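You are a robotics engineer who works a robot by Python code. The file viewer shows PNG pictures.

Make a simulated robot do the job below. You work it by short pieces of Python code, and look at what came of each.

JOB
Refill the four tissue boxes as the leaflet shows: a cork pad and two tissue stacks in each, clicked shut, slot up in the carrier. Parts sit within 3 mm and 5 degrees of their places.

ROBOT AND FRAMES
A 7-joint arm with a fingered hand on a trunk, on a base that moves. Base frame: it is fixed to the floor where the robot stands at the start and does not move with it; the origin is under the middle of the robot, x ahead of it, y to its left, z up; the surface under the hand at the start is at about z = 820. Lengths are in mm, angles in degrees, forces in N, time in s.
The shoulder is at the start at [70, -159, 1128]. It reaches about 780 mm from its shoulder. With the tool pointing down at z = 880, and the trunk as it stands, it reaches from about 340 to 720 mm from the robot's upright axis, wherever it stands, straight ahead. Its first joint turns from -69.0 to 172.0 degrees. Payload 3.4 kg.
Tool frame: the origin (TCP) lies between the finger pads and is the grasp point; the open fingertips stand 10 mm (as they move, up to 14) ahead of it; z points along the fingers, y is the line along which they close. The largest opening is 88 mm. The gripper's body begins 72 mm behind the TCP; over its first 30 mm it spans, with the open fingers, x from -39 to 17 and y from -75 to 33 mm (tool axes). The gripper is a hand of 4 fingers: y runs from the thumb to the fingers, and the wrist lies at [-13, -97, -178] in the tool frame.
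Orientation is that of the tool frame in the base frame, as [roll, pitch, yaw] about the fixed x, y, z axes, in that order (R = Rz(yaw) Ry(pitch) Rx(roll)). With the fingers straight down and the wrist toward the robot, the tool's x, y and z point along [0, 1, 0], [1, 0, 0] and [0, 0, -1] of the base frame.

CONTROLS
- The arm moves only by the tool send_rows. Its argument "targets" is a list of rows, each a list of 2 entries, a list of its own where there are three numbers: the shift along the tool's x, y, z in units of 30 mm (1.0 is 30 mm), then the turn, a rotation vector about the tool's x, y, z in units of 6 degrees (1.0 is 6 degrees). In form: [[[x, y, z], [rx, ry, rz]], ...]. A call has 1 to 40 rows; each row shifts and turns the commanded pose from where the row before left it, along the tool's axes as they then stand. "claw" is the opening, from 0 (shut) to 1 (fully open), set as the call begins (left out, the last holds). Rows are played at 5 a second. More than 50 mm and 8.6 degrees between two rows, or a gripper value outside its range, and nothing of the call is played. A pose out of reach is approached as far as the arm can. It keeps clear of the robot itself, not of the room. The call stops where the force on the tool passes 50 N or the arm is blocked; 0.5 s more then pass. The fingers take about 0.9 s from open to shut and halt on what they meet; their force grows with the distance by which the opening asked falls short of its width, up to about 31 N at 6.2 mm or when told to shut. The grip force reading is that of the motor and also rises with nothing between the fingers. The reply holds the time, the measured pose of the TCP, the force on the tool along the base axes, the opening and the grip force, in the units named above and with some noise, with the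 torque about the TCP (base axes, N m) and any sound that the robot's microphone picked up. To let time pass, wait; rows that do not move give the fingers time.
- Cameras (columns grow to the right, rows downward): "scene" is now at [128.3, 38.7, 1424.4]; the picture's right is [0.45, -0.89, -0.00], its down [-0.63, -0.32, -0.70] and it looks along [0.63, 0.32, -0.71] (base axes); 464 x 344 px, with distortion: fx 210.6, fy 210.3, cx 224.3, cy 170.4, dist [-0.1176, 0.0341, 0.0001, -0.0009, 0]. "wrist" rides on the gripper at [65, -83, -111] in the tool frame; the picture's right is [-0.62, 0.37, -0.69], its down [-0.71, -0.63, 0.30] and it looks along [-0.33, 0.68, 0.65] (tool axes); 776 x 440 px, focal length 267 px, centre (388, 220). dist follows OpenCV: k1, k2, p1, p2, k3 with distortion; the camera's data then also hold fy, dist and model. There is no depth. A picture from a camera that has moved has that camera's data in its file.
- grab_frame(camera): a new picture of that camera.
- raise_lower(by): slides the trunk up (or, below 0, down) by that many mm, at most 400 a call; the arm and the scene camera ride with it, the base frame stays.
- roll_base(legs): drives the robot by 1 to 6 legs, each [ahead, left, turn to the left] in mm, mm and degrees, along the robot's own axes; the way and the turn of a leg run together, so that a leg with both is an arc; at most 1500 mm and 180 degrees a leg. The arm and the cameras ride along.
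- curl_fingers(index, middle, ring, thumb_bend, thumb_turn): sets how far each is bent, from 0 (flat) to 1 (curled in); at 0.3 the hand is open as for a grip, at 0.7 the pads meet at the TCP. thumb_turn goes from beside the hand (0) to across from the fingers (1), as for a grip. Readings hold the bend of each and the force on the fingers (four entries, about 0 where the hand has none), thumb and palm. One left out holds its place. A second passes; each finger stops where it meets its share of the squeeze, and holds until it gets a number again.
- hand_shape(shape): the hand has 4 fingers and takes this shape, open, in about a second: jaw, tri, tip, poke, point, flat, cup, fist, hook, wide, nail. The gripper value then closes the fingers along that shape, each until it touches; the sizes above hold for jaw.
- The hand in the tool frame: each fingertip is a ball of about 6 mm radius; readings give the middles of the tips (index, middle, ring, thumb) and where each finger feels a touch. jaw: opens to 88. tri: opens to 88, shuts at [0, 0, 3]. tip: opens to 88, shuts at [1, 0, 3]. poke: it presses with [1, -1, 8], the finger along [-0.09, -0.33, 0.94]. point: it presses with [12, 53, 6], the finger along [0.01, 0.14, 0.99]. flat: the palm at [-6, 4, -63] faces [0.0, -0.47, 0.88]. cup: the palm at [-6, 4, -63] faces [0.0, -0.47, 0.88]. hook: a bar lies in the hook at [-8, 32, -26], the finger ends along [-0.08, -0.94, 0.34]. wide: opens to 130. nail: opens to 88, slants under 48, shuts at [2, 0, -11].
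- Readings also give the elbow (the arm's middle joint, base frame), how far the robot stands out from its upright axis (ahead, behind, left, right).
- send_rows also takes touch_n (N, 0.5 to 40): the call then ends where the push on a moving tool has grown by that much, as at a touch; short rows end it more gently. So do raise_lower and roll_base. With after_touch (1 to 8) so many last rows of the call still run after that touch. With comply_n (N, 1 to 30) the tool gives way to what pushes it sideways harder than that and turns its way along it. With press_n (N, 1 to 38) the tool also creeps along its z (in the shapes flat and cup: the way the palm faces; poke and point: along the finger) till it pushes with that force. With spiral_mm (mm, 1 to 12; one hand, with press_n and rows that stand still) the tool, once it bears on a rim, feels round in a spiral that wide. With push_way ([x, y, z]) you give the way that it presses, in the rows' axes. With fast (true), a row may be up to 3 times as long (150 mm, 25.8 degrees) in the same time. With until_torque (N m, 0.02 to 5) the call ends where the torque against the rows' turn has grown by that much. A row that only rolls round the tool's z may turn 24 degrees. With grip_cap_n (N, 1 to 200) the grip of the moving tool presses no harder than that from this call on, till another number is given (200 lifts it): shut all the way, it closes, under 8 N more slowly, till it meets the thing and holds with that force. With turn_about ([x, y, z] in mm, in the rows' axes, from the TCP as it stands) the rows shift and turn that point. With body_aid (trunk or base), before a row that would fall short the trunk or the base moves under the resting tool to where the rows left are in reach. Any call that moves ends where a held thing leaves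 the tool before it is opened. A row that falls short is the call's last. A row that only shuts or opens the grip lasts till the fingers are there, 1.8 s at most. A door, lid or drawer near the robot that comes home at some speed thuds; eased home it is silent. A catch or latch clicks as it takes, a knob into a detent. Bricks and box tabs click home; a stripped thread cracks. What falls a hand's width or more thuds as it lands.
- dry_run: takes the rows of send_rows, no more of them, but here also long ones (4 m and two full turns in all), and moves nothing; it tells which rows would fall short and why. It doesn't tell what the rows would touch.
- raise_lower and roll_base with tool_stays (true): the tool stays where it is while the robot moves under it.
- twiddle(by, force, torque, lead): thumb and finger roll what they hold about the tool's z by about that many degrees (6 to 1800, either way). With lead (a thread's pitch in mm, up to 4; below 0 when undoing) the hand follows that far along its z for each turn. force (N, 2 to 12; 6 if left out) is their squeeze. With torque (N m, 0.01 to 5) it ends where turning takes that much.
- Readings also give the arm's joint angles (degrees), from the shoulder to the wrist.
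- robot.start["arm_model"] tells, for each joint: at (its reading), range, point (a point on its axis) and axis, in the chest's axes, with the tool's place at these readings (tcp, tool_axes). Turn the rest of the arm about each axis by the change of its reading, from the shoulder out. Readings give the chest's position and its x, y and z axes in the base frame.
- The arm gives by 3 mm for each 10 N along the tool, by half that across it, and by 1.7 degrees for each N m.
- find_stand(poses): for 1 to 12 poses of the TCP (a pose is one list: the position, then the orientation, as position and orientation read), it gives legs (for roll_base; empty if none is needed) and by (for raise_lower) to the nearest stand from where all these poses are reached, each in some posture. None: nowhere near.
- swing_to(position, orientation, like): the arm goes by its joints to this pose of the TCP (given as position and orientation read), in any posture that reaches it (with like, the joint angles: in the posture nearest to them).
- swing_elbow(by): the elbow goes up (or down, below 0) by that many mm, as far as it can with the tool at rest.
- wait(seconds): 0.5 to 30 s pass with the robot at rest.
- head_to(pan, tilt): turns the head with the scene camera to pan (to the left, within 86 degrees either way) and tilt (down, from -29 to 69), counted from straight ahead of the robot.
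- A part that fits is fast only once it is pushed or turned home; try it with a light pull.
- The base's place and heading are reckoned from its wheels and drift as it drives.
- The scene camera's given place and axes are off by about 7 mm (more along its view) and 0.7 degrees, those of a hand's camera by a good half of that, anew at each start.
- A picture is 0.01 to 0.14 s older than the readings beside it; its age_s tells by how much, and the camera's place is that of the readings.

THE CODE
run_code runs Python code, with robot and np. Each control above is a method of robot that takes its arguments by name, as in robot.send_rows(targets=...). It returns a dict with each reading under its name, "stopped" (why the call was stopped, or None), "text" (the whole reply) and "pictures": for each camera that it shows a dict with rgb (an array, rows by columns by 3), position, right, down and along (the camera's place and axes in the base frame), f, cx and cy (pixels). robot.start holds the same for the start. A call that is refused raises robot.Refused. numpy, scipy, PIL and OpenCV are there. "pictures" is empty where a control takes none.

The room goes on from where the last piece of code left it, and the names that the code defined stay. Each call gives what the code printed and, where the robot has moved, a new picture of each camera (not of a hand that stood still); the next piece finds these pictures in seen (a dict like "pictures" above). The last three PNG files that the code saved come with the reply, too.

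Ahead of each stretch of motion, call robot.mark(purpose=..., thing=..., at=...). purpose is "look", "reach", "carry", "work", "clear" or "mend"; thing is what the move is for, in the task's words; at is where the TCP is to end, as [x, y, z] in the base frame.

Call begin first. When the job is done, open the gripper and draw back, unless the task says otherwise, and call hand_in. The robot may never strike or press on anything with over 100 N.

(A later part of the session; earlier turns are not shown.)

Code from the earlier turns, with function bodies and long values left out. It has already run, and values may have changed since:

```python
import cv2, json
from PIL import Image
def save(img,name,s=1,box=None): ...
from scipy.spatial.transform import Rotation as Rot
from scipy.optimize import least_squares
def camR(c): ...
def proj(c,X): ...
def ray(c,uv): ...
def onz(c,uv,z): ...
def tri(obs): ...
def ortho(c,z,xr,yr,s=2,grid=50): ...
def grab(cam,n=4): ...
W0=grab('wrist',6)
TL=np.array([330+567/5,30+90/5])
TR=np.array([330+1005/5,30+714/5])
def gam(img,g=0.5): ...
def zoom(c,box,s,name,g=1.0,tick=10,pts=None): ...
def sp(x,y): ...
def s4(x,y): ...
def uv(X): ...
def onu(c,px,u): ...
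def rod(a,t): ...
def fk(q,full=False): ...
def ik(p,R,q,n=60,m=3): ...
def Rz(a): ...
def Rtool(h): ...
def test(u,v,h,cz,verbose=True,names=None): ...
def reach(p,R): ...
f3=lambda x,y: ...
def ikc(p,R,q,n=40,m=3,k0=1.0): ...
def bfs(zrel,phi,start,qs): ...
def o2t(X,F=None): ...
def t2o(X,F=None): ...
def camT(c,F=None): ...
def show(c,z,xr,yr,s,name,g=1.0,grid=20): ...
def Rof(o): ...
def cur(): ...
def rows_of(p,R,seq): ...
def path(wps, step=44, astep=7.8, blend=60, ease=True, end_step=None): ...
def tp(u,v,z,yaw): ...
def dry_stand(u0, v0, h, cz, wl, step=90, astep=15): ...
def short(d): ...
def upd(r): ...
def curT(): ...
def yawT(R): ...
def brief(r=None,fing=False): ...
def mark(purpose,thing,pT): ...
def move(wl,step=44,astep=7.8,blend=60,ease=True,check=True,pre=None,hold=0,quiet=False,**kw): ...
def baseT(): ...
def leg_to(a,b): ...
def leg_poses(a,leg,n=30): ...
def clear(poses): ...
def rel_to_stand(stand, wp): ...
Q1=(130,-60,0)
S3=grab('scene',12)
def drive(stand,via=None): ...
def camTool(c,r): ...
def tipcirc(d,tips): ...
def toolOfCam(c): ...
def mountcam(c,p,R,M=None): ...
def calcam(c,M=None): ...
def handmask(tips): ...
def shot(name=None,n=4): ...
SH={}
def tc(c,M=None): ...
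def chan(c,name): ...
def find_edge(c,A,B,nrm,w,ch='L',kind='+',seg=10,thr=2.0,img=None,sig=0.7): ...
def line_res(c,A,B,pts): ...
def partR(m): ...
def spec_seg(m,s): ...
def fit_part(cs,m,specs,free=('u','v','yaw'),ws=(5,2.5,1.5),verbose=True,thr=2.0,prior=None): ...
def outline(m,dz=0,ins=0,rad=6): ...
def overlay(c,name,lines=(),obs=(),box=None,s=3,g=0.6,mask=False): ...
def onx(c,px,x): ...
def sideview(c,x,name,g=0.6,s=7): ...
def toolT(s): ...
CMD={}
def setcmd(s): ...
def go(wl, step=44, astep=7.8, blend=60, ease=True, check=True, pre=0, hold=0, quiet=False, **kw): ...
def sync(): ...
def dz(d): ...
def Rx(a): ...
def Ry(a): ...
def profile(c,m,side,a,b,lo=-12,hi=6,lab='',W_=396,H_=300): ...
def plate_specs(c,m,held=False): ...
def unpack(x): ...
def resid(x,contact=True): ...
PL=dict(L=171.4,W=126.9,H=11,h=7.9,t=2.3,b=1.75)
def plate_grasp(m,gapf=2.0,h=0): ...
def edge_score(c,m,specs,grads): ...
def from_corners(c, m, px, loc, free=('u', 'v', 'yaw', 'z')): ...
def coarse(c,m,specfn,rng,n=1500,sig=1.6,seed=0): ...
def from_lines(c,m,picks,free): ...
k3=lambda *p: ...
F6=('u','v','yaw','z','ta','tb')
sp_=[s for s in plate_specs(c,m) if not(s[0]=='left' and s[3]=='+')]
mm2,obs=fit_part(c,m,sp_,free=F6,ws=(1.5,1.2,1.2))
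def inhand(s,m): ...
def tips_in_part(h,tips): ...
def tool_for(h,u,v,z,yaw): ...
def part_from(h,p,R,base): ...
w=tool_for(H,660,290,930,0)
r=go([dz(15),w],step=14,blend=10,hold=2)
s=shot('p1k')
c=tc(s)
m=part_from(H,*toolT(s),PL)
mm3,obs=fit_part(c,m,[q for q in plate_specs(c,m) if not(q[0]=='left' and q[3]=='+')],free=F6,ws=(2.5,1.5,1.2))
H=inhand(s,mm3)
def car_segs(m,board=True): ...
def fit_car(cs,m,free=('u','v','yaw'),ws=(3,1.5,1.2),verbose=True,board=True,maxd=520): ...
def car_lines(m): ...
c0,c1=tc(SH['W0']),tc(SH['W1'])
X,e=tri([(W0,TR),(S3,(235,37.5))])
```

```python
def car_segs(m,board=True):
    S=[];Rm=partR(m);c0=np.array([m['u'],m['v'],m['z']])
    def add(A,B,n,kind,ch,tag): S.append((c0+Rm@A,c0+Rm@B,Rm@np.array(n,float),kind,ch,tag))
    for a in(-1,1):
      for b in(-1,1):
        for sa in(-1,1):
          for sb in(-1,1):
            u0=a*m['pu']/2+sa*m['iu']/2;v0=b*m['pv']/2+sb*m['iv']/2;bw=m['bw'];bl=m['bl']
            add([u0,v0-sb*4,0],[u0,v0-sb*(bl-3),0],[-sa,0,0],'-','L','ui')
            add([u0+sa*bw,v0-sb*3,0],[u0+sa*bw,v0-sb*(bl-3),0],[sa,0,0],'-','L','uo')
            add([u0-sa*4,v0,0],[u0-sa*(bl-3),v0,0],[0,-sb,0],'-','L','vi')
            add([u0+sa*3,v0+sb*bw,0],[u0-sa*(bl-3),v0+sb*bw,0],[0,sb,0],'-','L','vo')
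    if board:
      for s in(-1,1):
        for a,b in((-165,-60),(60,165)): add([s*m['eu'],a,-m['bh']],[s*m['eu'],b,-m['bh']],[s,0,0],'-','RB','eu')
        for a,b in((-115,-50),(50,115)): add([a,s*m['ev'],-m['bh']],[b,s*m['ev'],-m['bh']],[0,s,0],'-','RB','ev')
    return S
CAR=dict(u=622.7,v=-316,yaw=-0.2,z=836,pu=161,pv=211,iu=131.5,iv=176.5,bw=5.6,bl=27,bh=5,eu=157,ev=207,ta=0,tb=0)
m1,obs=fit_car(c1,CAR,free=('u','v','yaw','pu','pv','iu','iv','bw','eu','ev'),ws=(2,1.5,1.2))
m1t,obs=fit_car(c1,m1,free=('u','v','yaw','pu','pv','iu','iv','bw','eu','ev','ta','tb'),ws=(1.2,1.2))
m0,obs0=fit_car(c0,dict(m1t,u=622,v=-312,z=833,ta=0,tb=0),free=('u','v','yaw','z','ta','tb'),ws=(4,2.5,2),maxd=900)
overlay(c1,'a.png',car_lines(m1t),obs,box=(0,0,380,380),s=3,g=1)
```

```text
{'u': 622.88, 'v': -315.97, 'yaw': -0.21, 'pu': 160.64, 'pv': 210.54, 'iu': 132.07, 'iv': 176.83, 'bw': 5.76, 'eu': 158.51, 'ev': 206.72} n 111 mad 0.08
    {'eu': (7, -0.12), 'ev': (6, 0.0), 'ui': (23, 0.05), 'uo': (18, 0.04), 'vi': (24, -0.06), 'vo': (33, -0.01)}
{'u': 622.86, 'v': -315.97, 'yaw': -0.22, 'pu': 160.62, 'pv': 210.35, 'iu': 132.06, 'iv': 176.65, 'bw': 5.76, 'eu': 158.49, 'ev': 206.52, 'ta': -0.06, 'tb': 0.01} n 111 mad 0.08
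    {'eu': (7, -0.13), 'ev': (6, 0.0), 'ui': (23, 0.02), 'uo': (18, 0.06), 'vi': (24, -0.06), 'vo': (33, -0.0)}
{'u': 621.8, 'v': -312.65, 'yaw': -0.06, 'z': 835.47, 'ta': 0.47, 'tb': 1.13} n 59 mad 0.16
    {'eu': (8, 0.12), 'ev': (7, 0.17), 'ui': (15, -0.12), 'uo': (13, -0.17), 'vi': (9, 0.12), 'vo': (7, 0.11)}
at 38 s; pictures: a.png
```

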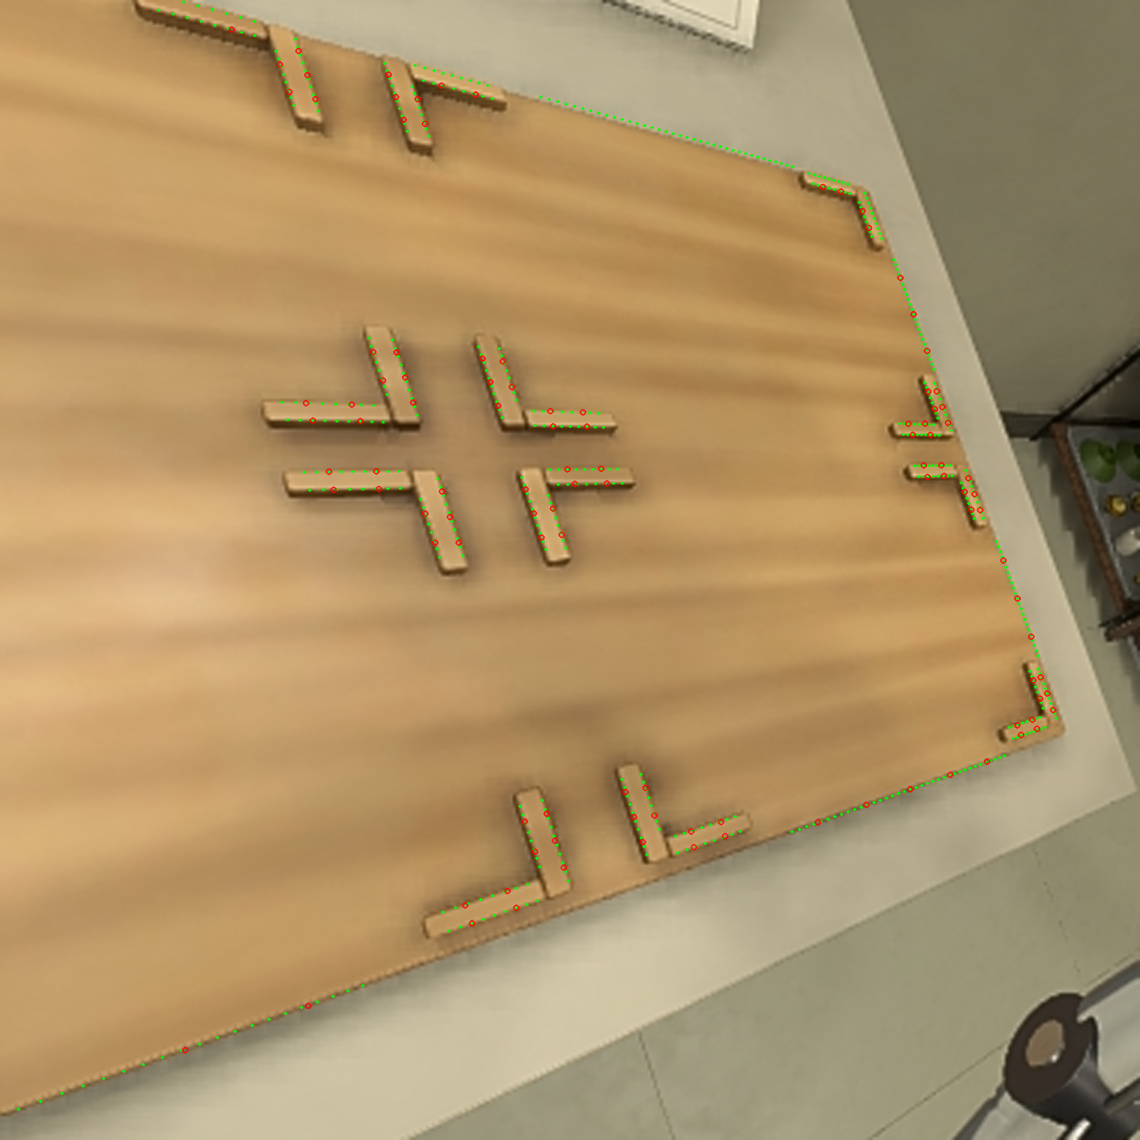

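```python
CAR=dict(m1,ta=0,tb=0)
def cell(k,C=None):
    C=C or CAR;a={'N':-1,'F':1}[k[0]];b={'R':-1,'L':1}[k[1]]
    p=np.array([C['u'],C['v'],0])+Rz(C['yaw'])@[a*C['pu']/2,b*C['pv']/2,0];return p[0],p[1],C['yaw']
def part_mask(s,m,grow=5,dz=0):
    c=tc(s);q=np.concatenate([proj(c,outline(m,0)),proj(c,outline(m,m['H']))]);mk=np.zeros((440,776),np.uint8)
    cv2.fillConvexPoly(mk,cv2.convexHull(np.int32(q.round())),1);return cv2.dilate(mk,np.ones((2*grow+1,2*grow+1),np.uint8))
def handmask(tips):
    m=np.zeros((440,776),np.uint8)
    d=mountcam(W0,np.zeros(3),np.eye(3));t=proj(d,tips)
    cv2.fillPoly(m,[np.int32([(396,318),(404,285),(420,252),(450,230),(466,222),(464,185),(474,166),(500,170),(560,192),(645,250),(690,228),(776,210),(776,440),(575,440),(575,420),(535,370),(505,305),(455,342),(425,352),(405,340)])],1)
    th=t[3];el=th+np.array([32,-50]) if tips[3][1]<-60 else th+np.array([22,-26])
    for a,b,w in ((th,th+[0,-8],42),(th,el,40),(el,el+[14,12],46),(el,(425,315),44)):
        cv2.line(m,tuple(np.int32(a)),tuple(np.int32(b)),1,w)
    for k in range(3):
        cv2.line(m,tuple(np.int32(t[k])),(470,int(180+14*k)),1,24)
    cv2.line(m,tuple(np.int32(t[0]+[12,-12])),(470,168),1,22)
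    return m
sync()
wq=tool_for(H,660,-385,1012,0);w=rel_to_stand(Q1,wq);print(w[0],yawT(w[1]))
mark('carry','box base plate',wq[0])
r=go([(CMD['p']+[15,-5,75],Rz(12)@CMD['R']),w],step=30,astep=6,blend=50)
r=drive(Q1);brief(r,True)
s=shot('q1a');setcmd(s);c=tc(s);m=part_from(H,*toolT(s),PL)
mm3,obs=fit_part(c,m,plate_specs(c,m,True),free=F6,ws=(2.5,1.5,1.2))
H=inhand(s,mm3);print(H[0],tips_in_part(H,r['fingertips']))
show(c,836,(450,800),(-450,-90),3,'a.png')
```

```text
[ 719.79  214.08 1006.3 ] 42.62105105718637
t 40.2 TCP [ 720.72  214.07 1007.5 ] yaw 42.4 tilt [ 0.94 -2.8 ] F [0.2, -0.6, -0.6] T [-0.02, 0.01, -0.01] gap 97.8 grip 6.6 stop None
  bend [0.17, 0.03, 0.17, 0.13, 1.0] ff [5.5, 0.0, 1.3, 0.0, 7.0, 0.0] tips [[7.0, 63.9, -5.3], [-8.7, 84.4, -12.3], [-25.9, 66.1, -6.7], [-22.6, -44.9, -2.8]]
   ['touch: [[4.1, 70.2, -3.6], -, [-23.2, 70.5, -4.1], [-22.1, -52.1, 1.7]]', "joints allow a turn about the tool's z of: [170.0, -10.0]"]
base [128.06 -63.06   0.9 ] stop None
t 42.7 TCP [ 652.67 -362.47 1007.9 ] yaw -0.7 tilt [-1.23 -2.89] F [1.6, 0.7, -1.0] T [-0.01, 0.0, 0.0] gap 98.3 grip 6.6 stop None
   ['touch: [[4.1, 70.2, -3.1], -, [-23.3, 70.5, -3.8], [-22.4, -52.1, 2.5]]']
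t 42.7 TCP [ 652.67 -362.47 1007.9 ] yaw -0.7 tilt [-1.23 -2.89] F [1.6, 0.7, -1.0] T [-0.01, 0.0, 0.0] gap 98.3 grip 6.6 stop None
  bend [0.17, 0.03, 0.17, 0.13, 1.0] ff [5.3, 0.1, 1.5, 0.1, 6.8, 0.0] tips [[7.0, 63.9, -5.3], [-8.7, 84.4, -12.3], [-25.9, 66.1, -6.7], [-22.6, -44.9, -2.8]]
   ['touch: [[4.1, 70.2, -3.1], -, [-23.3, 70.5, -3.8], [-22.4, -52.1, 2.5]]']
{'L': 171.4, 'W': 126.9, 'H': 11, 'h': 7.9, 't': 2.3, 'b': 1.75, 'u': 662.86, 'v': -380.43, 'z': 1012.85, 'yaw': 0.43, 'ta': -0.54, 'tb': -0.53}
    far/- n4 -0.06±0.13 | far/+ n4 -0.13±0.13 | far/+ n4 0.16±0.15 | near/- n8 -0.29±0.15 | near/+ n11 0.44±0.34 | left/- n9 -0.14±0.11 | left/+ n10 0.06±0.06 | right/- n5 -0.10±0.24 | right/+ n5 -0.00±0.29 | right/+ n4 0.06±0.30
[-18.68  10.89  -4.43] [[ 53.44  24.74  -1.75]
 [ 73.88   8.94   5.19]
 [ 55.13  -8.12   0.82]
 [-55.87  -2.98   0.25]]
at 43 s; pictures: scene, wrist, a.png
```

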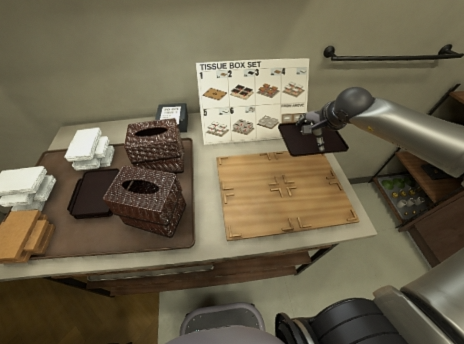

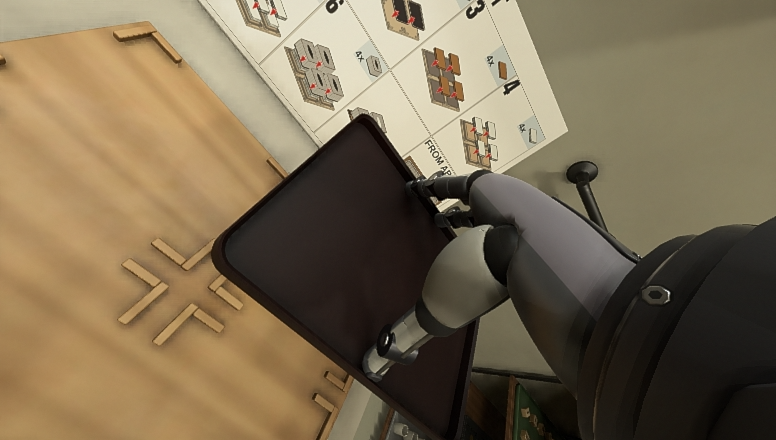

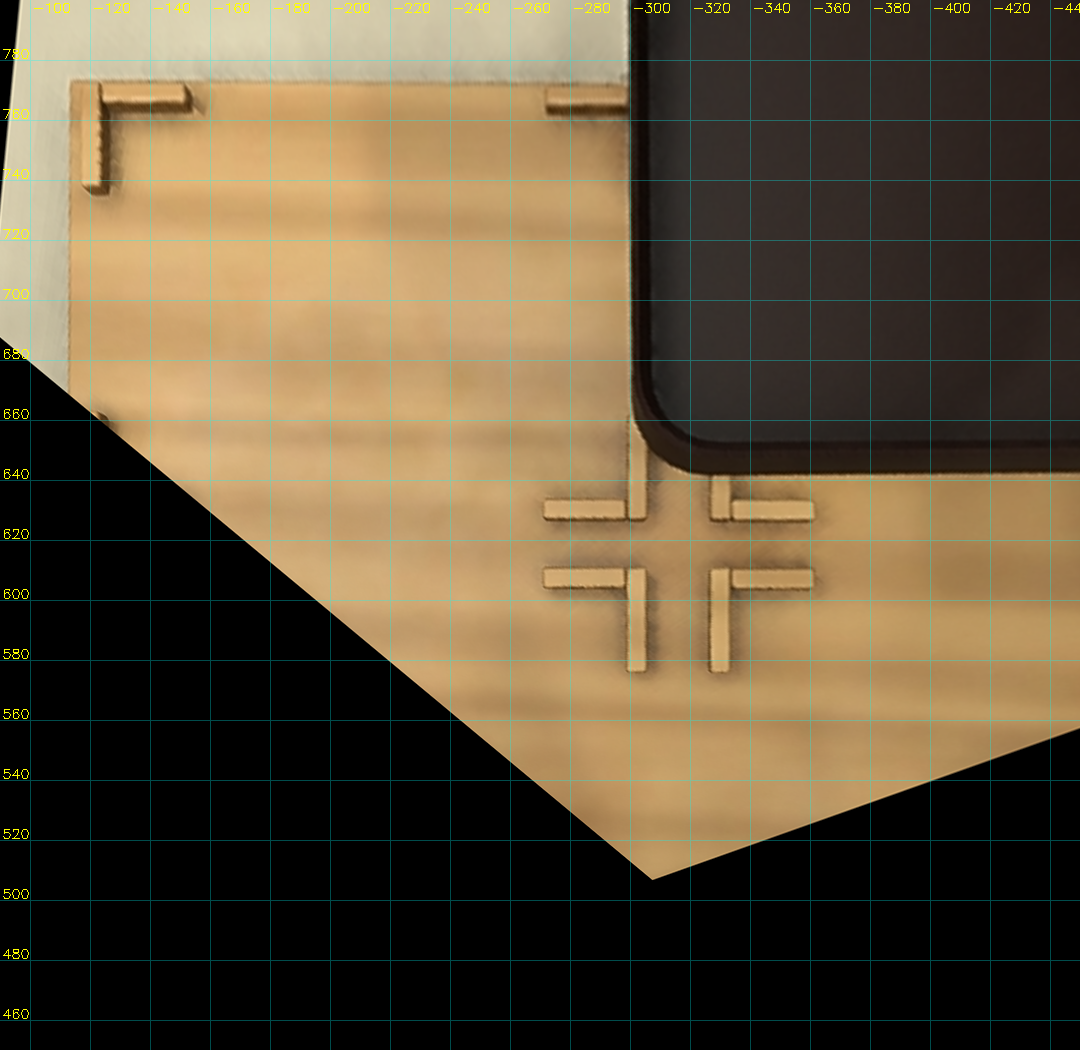

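```python
mm3,obs=fit_part(c,m,plate_specs(c,m,True),free=F6+('H',),ws=(1.5,1.2,1.2))
H=inhand(s,mm3);print(H[0],tips_in_part(H,r['fingertips']))
cc=dict(c,mask=c['mask']|part_mask(s,mm3))
C1,obs=fit_car(cc,dict(CAR,u=619,v=-316,yaw=-0.1),free=('u','v','yaw','z'))
C1t,obs=fit_car(cc,C1,free=('u','v','yaw','z','ta','tb'),ws=(1.2,))
overlay(cc,'a.png',car_lines(C1),obs,box=(0,0,400,440),s=2.5,g=1)
def leaflet(c,name,s=3.4):
    c=dict(c);O=np.array([860,-68,820.]);ex=np.array([0.01,-1,0]);ey=np.array([132,0,270.]);ey/=np.linalg.norm(ey)
    a,b=np.meshgrid(np.arange(-10,440,1/s),np.arange(310,-10,-1/s));U=proj(c,O+a.reshape(-1,1)*ex+b.reshape(-1,1)*ey).astype(np.float32).reshape(a.shape+(2,))
    Image.fromarray(cv2.remap(c['rgb'],U[...,0],U[...,1],cv2.INTER_CUBIC)).save(name)
leaflet(tc(shot(n=8)),'b.png')
```

```text
{'L': 171.4, 'W': 126.9, 'H': 9.21, 'h': 7.9, 't': 2.3, 'b': 1.75, 'u': 662.36, 'v': -380.4, 'z': 1013.35, 'yaw': 0.41, 'ta': -0.09, 'tb': 0.0}
    far/- n4 -0.00±0.02 | far/+ n4 -0.15±0.02 | far/+ n4 0.15±0.06 | near/- n8 0.00±0.04 | near/+ n12 0.01±0.06 | left/- n10 -0.21±0.69 | left/+ n10 0.13±0.07 | right/- n5 -0.13±0.06 | right/+ n5 -0.08±0.12 | right/+ n4 0.24±0.14
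[-18.68  10.38  -4.92] [[ 53.94  24.72  -1.95]
 [ 74.33   8.99   5.31]
 [ 55.62  -8.12   0.89]
 [-55.37  -3.03  -0.74]]
{'u': 618.76, 'v': -316.08, 'yaw': -0.31, 'z': 836.07} n 46 mad 0.11
    {'ev': (2, 0.24), 'ui': (11, 0.05), 'uo': (15, -0.03), 'vi': (7, 0.07), 'vo': (11, 0.11)}
{'u': 618.72, 'v': -316.05, 'yaw': -0.32, 'z': 836.52, 'ta': 0.14, 'tb': 0.44} n 46 mad 0.09
    {'ev': (2, 0.0), 'ui': (11, -0.02), 'uo': (15, -0.01), 'vi': (7, -0.01), 'vo': (11, 0.18)}
at 43 s; pictures: a.png, b.png
```

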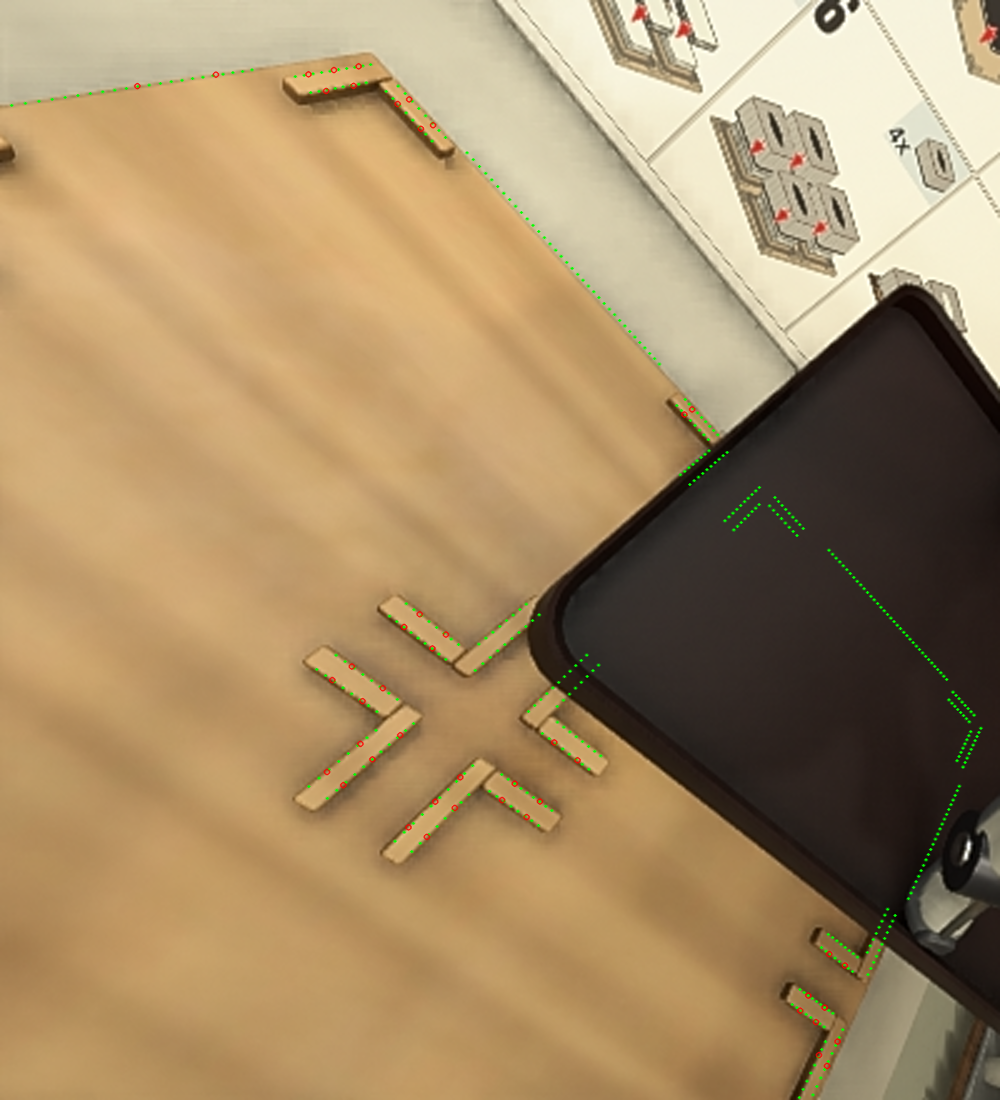

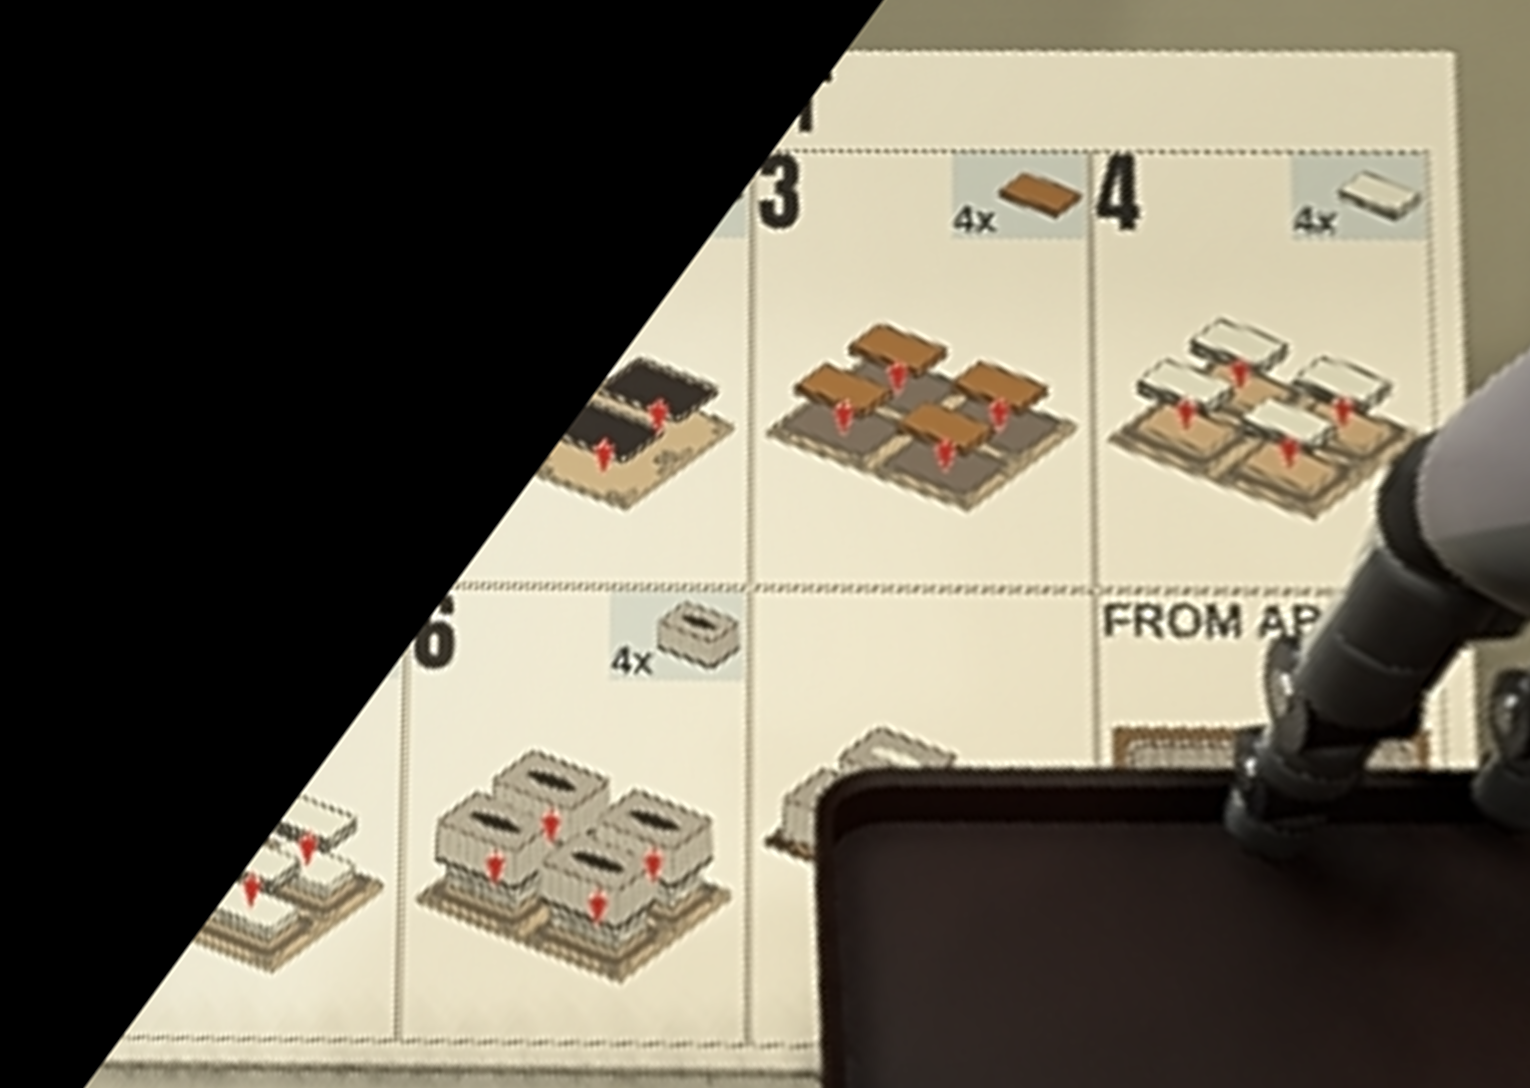

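```python
PL['Hv']=9.2
def plate_specs(c,m,held=False):
    R=partR(m);l=R.T@(c['position']-[m['u'],m['v'],m['z']]);sp_=[]
    for side,d,hw,ext in(('far',l[0],m['W']/2,m['L']/2),('near',-l[0],m['W']/2,m['L']/2),('left',l[1],m['L']/2,m['W']/2),('right',-l[1],m['L']/2,m['W']/2)):
        e=ext-12
        if d<hw-3: sp_.append((side,'h','t','-','L',-e,e))
        else: sp_.append((side,'b','t','-','L',-e,e))
        if d<hw-60: sp_.append((side,'b','t','+','L',-e,e))
        if held:
            if d<hw-60: sp_.append((side,0.3,0.3,'+','L',-e,e))
            elif d<hw: sp_.append((side,0.9,0,'+','L',-e,e))
            else: sp_.append((side,9.2,0,'+','L',-e,e))
    return sp_
def look_plate(name,H,C,img=True):
    s=shot(name);setcmd(s);c=tc(s);m=part_from(H,*toolT(s),PL)
    mm,obs=fit_part(c,m,plate_specs(c,m,True),free=F6,ws=(2,1.2,1.2))
    cc=dict(c,mask=c['mask']|part_mask(s,mm,3))
    C2,obs2=fit_car(cc,C,free=('u','v','yaw','z'),ws=(2.5,1.5,1.2))
    if img: overlay(cc,'a.png',car_lines(C2)+[outline(mm,rad=10)],obs2+[(cc,a,b) for _,a,b in obs],box=(0,0,520,440),s=2.5,g=0.7)
    return inhand(s,mm),C2,mm
u,v,y=cell('FR',C1)
w=tool_for(H,u,v,858,y);mark('carry','box base plate',w[0]-[0,0,16])
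r=go([tool_for(H,u-3,v+3,900,y),w],step=30,blend=40,hold=1)
H,C2,mm=look_plate('q1b',H,C1)
print('cell',cell('FR',C2))
```

```text
t 44.7 TCP [ 688.83 -404.02  851.8 ] yaw -1.3 tilt [-1.35 -2.57] F [0.1, 0.2, -0.9] T [0.01, 0.02, 0.02] gap 98.4 grip 6.5 stop None
  bend [0.17, 0.03, 0.17, 0.13, 1.0] ff [5.1, 0.0, 1.5, 0.0, 6.6, 0.0] tips [[7.0, 63.9, -5.3], [-8.7, 84.4, -12.3], [-25.9, 66.1, -6.7], [-22.6, -44.9, -2.8]]
   ['touch: [[3.9, 69.7, -3.2], -, [-22.2, 71.5, -3.8], [-22.3, -52.2, 1.9]]', "joints allow a turn about the tool's z of: [130.0, 0.0]"]
{'L': 171.4, 'W': 126.9, 'H': 11, 'h': 7.9, 't': 2.3, 'b': 1.75, 'Hv': 9.2, 'u': 698.63, 'v': -421.71, 'z': 858.24, 'yaw': -0.21, 'ta': 0.08, 'tb': 0.19}
    far/- n4 -0.01±0.03 | far/+ n4 -0.11±0.03 | far/+ n4 0.19±0.07 | near/- n6 0.09±0.04 | near/+ n11 -0.02±0.06 | left/- n9 -0.19±0.62 | left/+ n10 0.20±0.28 | right/- n5 -0.12±0.11 | right/+ n5 -0.02±0.15 | right/+ n3 0.16±0.05
{'u': 617.99, 'v': -316.35, 'yaw': -0.12, 'z': 836.78} n 30 mad 0.17
    {'ui': (7, 0.64), 'uo': (5, 0.16), 'vi': (5, -0.06), 'vo': (13, 0.17)}
cell (np.float64(698.1008725307687), np.float64(-421.7750589732953), -0.11517258951564112)
at 45 s; pictures: scene, wrist, a.png
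```

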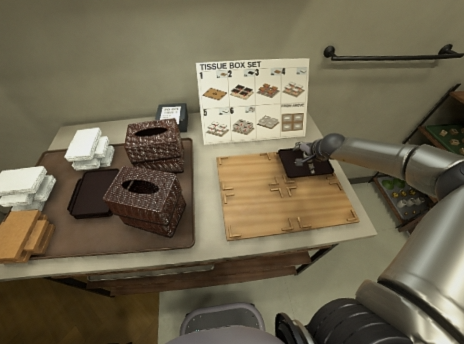

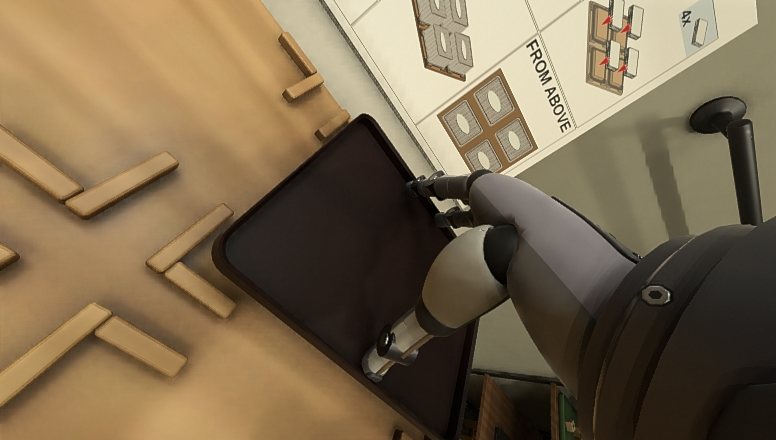

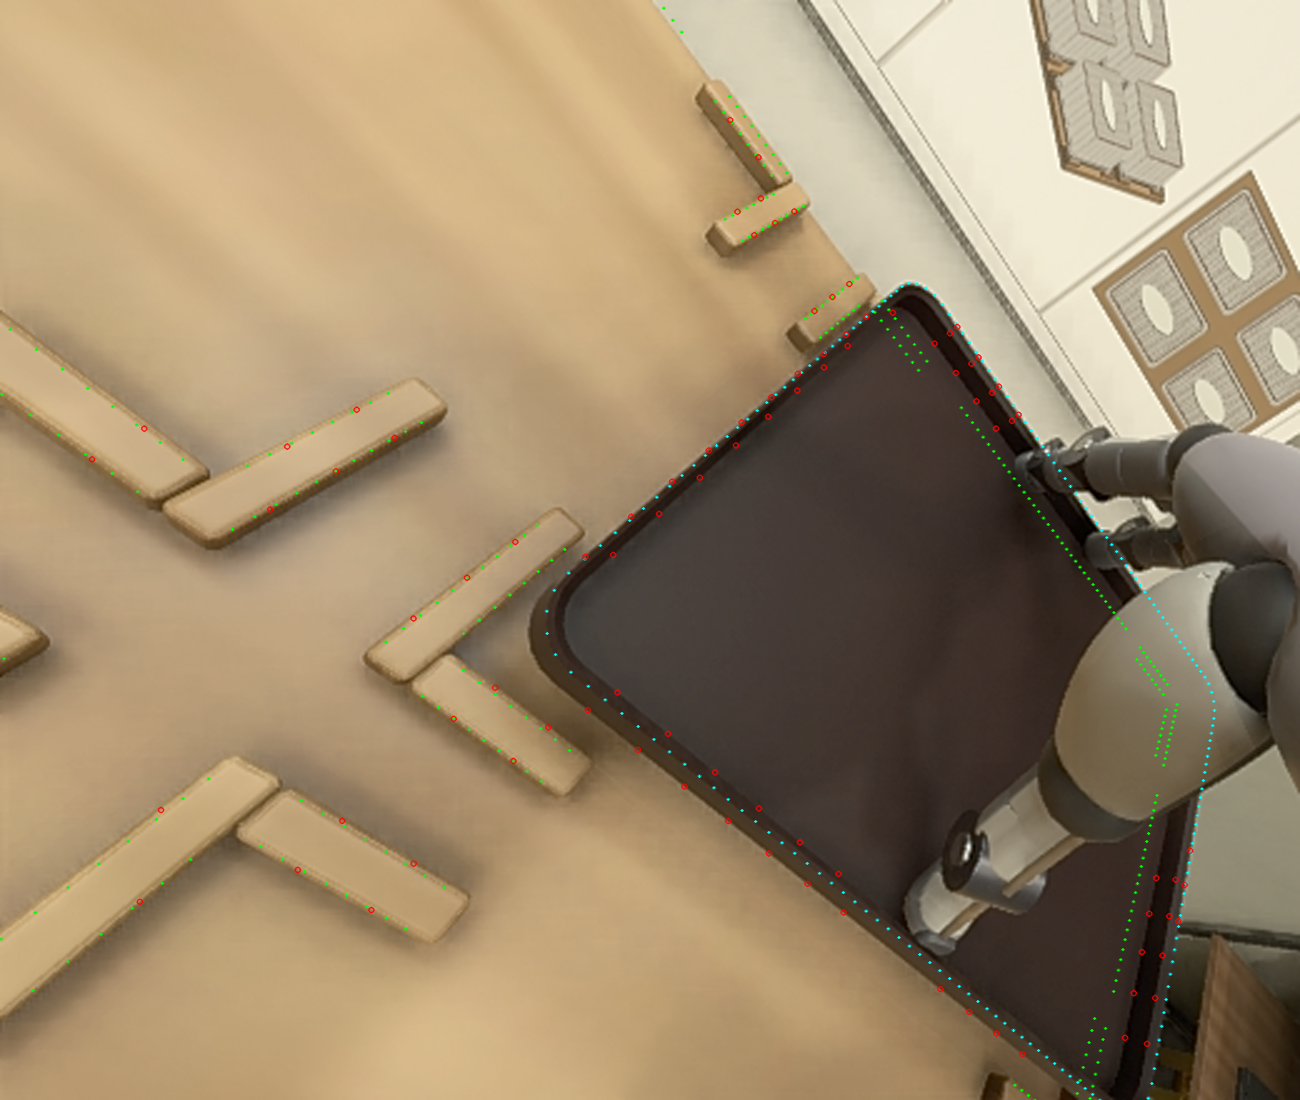

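```python
u,v,y=cell('FR',C2);u+=0.3
r=go([tool_for(H,u,v,849,y),tool_for(H,u,v,836,y)],step=3,blend=2,ease=False,touch_n=2.0)
H,C3,mm=look_plate('q1c',H,C2)
print('cell',cell('FR',C3))
```

```text
t 46.5 TCP [ 690.84 -405.    839.6 ] yaw -1.0 tilt [-0.95 -2.58] F [1.5, 0.5, 1.0] T [0.04, -0.07, -0.04] gap 98.5 grip 2.2 stop stopped in row 7: the force on the tool changed by as much as was asked; the commanded pose now lies on the row's line, as far along as the tool got
  bend [0.21, 0.03, 0.21, 0.07, 1.0] ff [1.4, 0.1, 0.6, 0.0, 3.0, 0.1] tips [[5.8, 60.2, -2.6], [-8.7, 84.4, -12.3], [-23.0, 61.3, -2.7], [-24.2, -48.7, -4.3]]
   ['touch: [[4.8, 63.1, 1.5], -, [-22.6, 64.4, -1.1], [-22.8, -55.8, -0.5]]', "joints allow a turn about the tool's z of: [130.0, 0.0]", "stopped in row 7: the force on the tool changed by as much as was asked; the commanded pose now lies on the row's line, as far along as the tool got"]
{'L': 171.4, 'W': 126.9, 'H': 11, 'h': 7.9, 't': 2.3, 'b': 1.75, 'Hv': 9.2, 'u': 699.5, 'v': -423.59, 'z': 845.5, 'yaw': -1.43, 'ta': -1.62, 'tb': -0.04}
    far/+ n4 0.00±0.13 | near/+ n8 -0.73±1.08 | left/- n8 -0.03±0.07 | left/+ n10 -0.00±0.06 | right/- n1 0.00±0.00
{'u': 619.44, 'v': -316.59, 'yaw': -0.23, 'z': 834.37} n 27 mad 0.22
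    {'ui': (3, 1.92), 'uo': (6, 0.23), 'vi': (5, 1.35), 'vo': (13, -0.09)}
cell (np.float64(699.3262984172208), np.float64(-422.18492765869036), -0.2327503162859993)
at 47 s; pictures: scene, wrist, a.png
```

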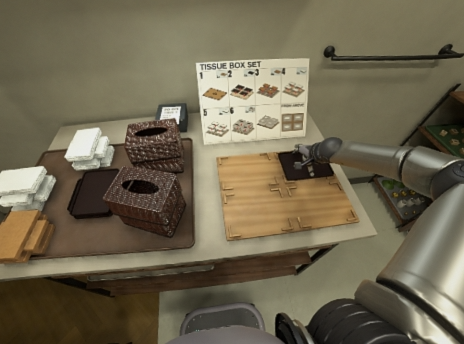

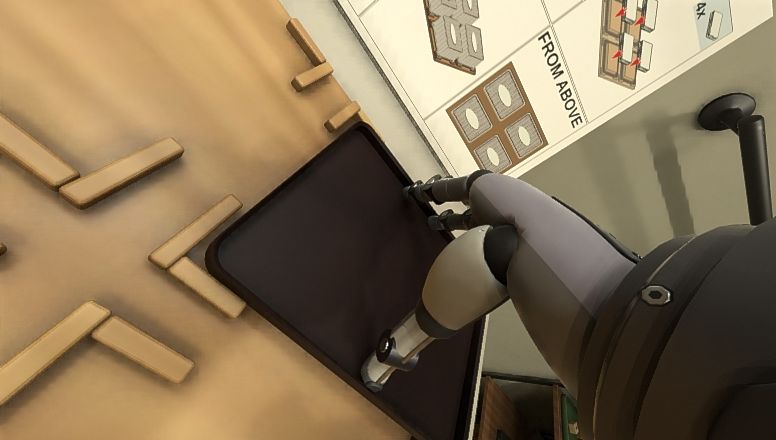

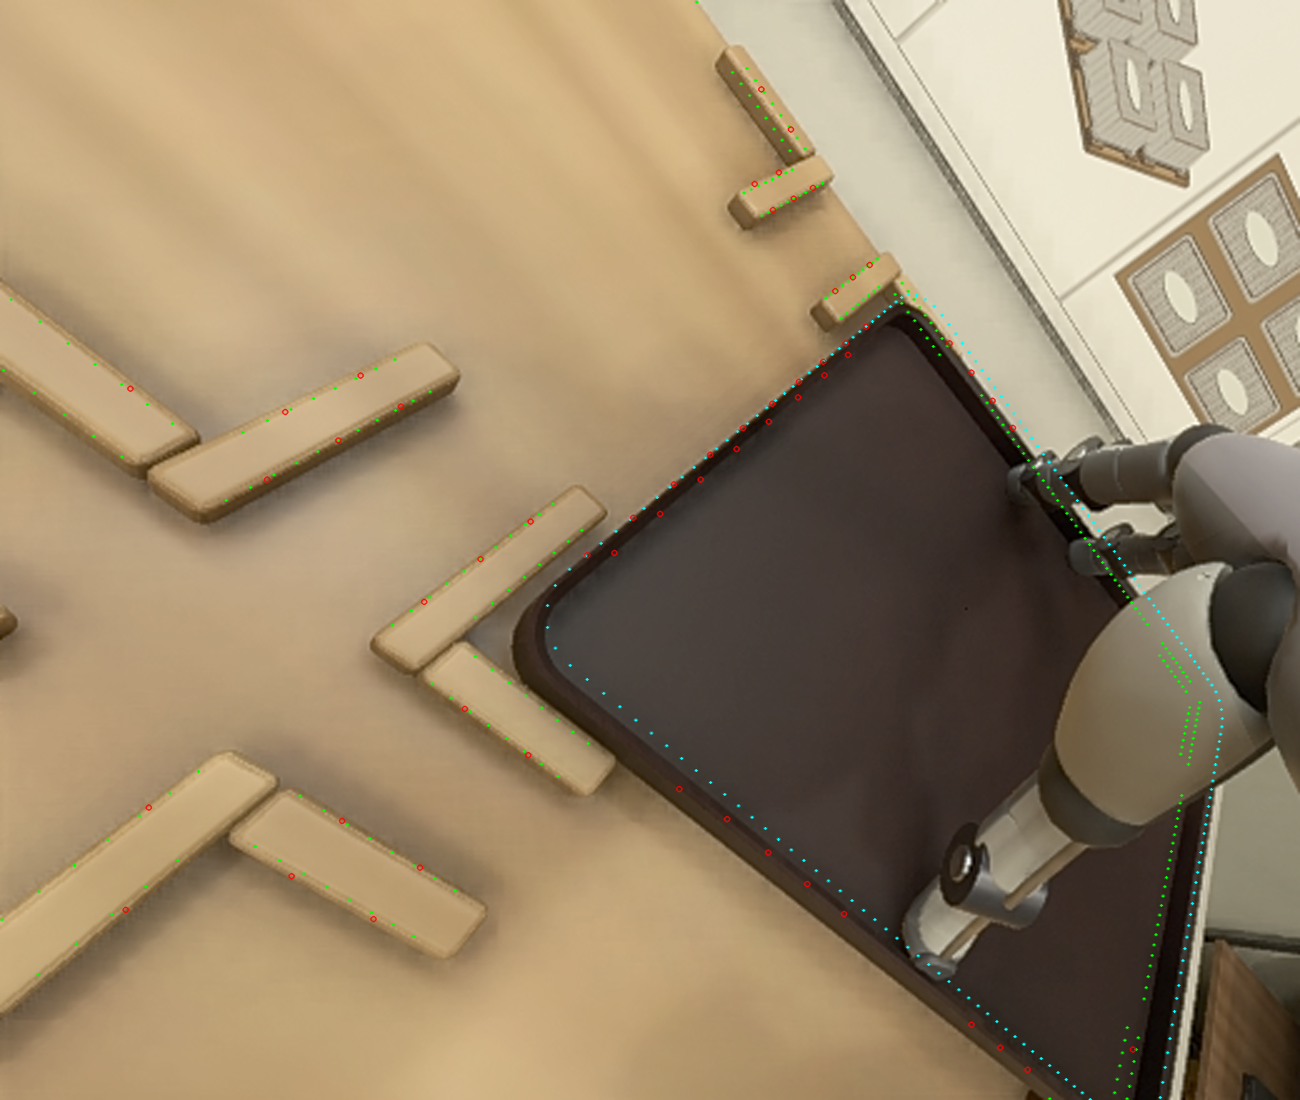

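```python
s=SH['q1c'];c=tc(s)
m=dict(PL,u=696,v=-422.5,z=844,yaw=0,ta=0,tb=0)
mm,obs=fit_part(c,m,plate_specs(c,m,False)+[('left',0.9,0,'+','L',-50,50),('far',0.3,0.3,'+','L',20,55),('right',0.3,0.3,'+','L',-50,50),('near',9.2,0,'+','L',-55,55)],free=F6,ws=(3,2,1.2,1.2))
cc=dict(c,mask=c['mask']|part_mask(s,mm,2))
C3,obs2=fit_car(cc,C2,free=('u','v','yaw'),ws=(1.5,1.2))
print(cell('FR',C3))
overlay(c,'a.png',[outline(mm,rad=10)],obs,box=(130,80,520,440),s=3.4,g=0.5)
show(c,836.5,(610,780),(-520,-310),6,'b.png',0.6,10)
```

```text
{'L': 171.4, 'W': 126.9, 'H': 11, 'h': 7.9, 't': 2.3, 'b': 1.75, 'Hv': 9.2, 'u': 695.93, 'v': -423.48, 'z': 846.47, 'yaw': -1.42, 'ta': -2.4, 'tb': 0.65}
    far/- n4 0.02±0.02 | far/+ n4 -0.11±0.01 | near/- n6 -0.02±0.03 | left/- n8 -0.12±0.08 | right/- n5 -0.18±0.02 | right/+ n5 -0.09±0.06 | left/+ n10 0.07±0.07 | far/+ n2 0.20±0.01 | right/+ n6 0.21±0.03 | near/+ n8 0.01±0.03
{'u': 618.89, 'v': -317.06, 'yaw': -0.17} n 27 mad 0.38
    {'ui': (5, 0.21), 'uo': (4, 1.14), 'vi': (5, -0.13), 'vo': (13, 0.38)}
(np.float64(698.8871748475112), np.float64(-422.5747653253168), -0.17236184497040558)
at 47 s; pictures: a.png, b.png
```

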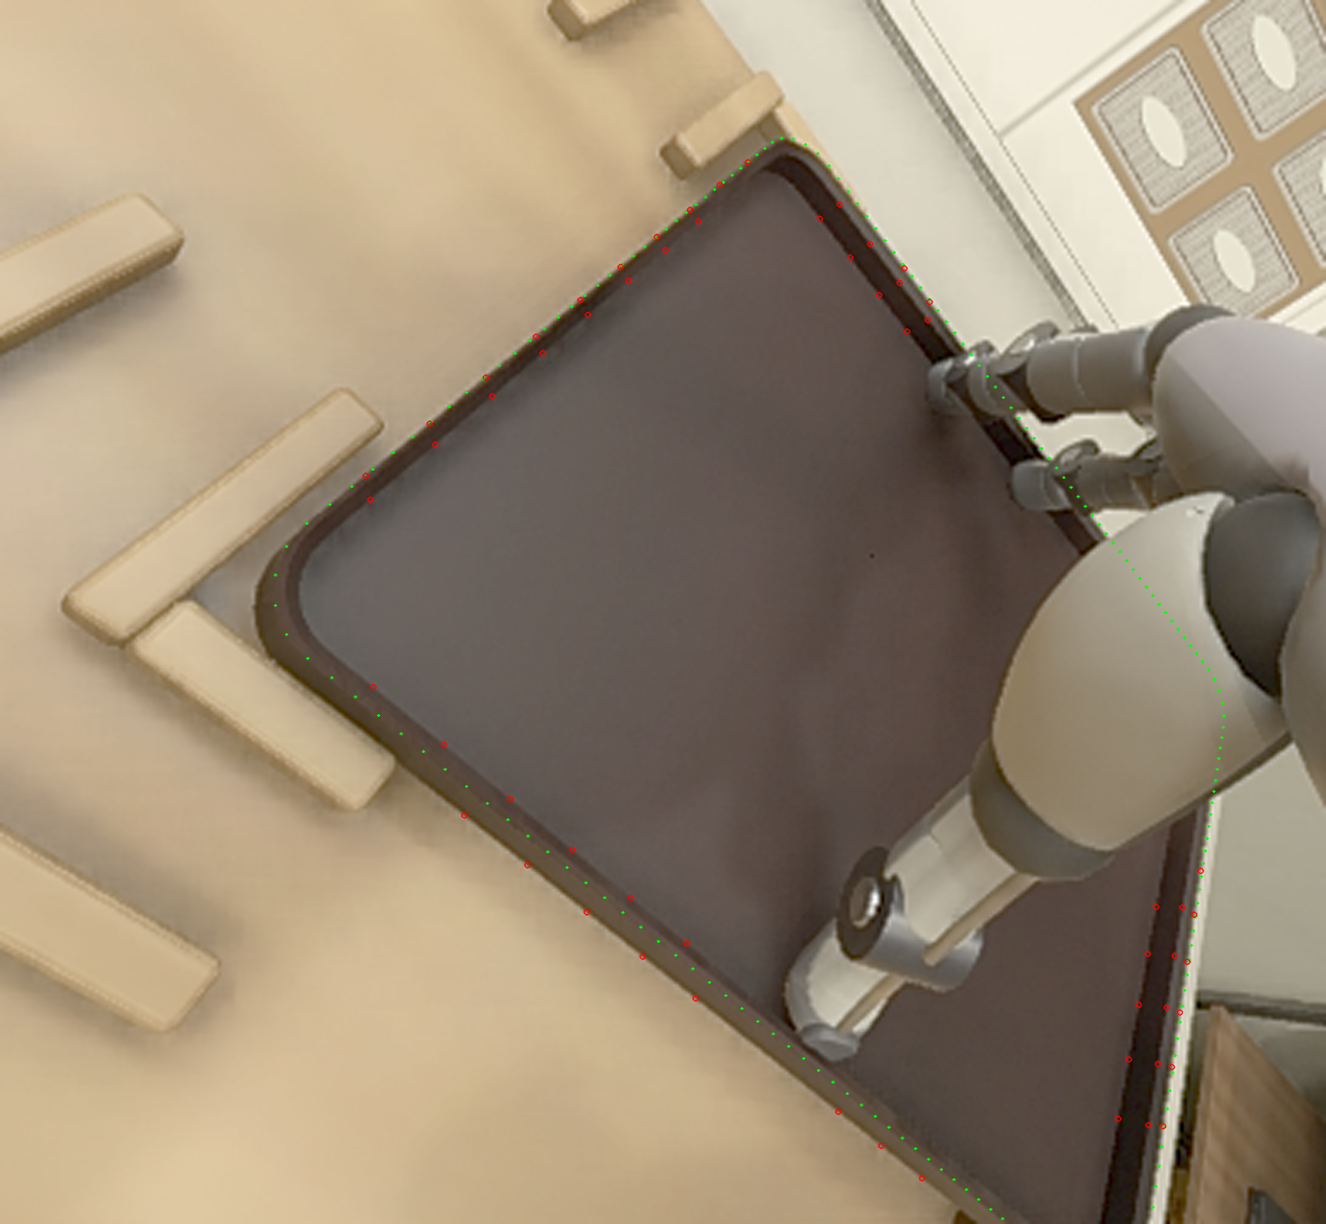

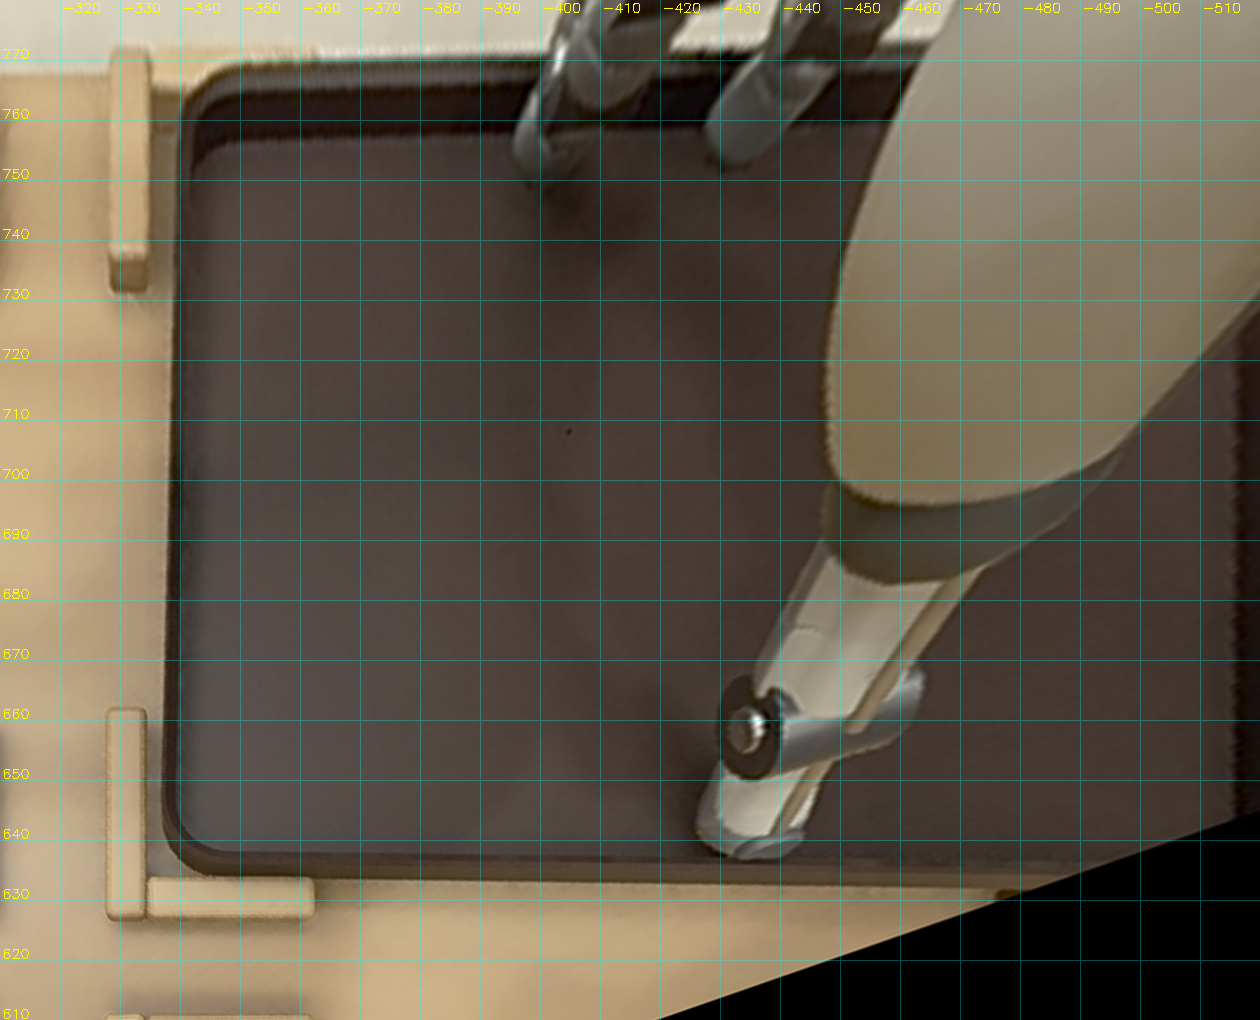

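```python
H=inhand(s,mm);setcmd(s)
u,v,y=698.9,-422.4,-0.17
pc=np.array([mm['u'],mm['v'],mm['z']]);dR=Rz(y-mm['yaw'])
w1=(np.array([u,v,mm['z']])+dR@(CMD['p']-pc),dR@CMD['R'])
w2=(w1[0]-[0,0,3.5],w1[1])
r=go([w1,w2],step=1.6,blend=0.5,hold=2)
s=shot('q1d');c=tc(s);setcmd(s)
m=dict(PL,u=u,v=v,z=843,yaw=y,ta=0,tb=0)
def placed_specs(c,m): return plate_specs(c,m,False)+[('left',0.9,0,'+','L',-30,30),('right',0.3,0.3,'+','L',-50,50),('near',9.2,0,'+','L',-50,50)]
mm,obs=fit_part(c,m,placed_specs(c,m),free=F6,ws=(3,2,1.2,1.2))
show(c,836.5,(610,780),(-520,-310),6,'b.png',0.6,10)
```

```text
t 48.4 TCP [ 689.04 -403.98  839.2 ] yaw 0.1 tilt [-0.8 -2.7] F [-3.0, -0.3, 4.9] T [-0.08, 0.02, 0.07] gap 99.8 grip 11.7 stop None
  bend [0.18, 0.03, 0.19, 0.11, 1.0] ff [4.6, 0.0, 9.6, 0.1, 9.5, 0.0] tips [[8.3, 62.1, -3.7], [-8.7, 84.4, -12.3], [-25.0, 62.5, -5.4], [-24.5, -47.6, -4.3]]
   ['mean force: [-3.71, -0.54, 5.14]', 'touch: [[5.9, 66.4, -1.5], -, [-24.4, 68.3, -4.3], [-24.6, -53.9, -0.9]]', "joints allow a turn about the tool's z of: [0.0, 0.0]"]
{'L': 171.4, 'W': 126.9, 'H': 11, 'h': 7.9, 't': 2.3, 'b': 1.75, 'Hv': 9.2, 'u': 697.51, 'v': -424.31, 'z': 845.32, 'yaw': -1.59, 'ta': -1.98, 'tb': -0.33}
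    far/- n4 0.11±0.27 | far/+ n3 -0.03±0.10 | near/- n6 0.01±0.08 | left/- n8 -0.12±0.16 | right/- n3 -0.18±0.26 | left/+ n6 0.15±0.04 | right/+ n6 -0.01±0.16 | near/+ n7 -0.04±0.08
at 48 s; pictures: scene, wrist, b.png
```

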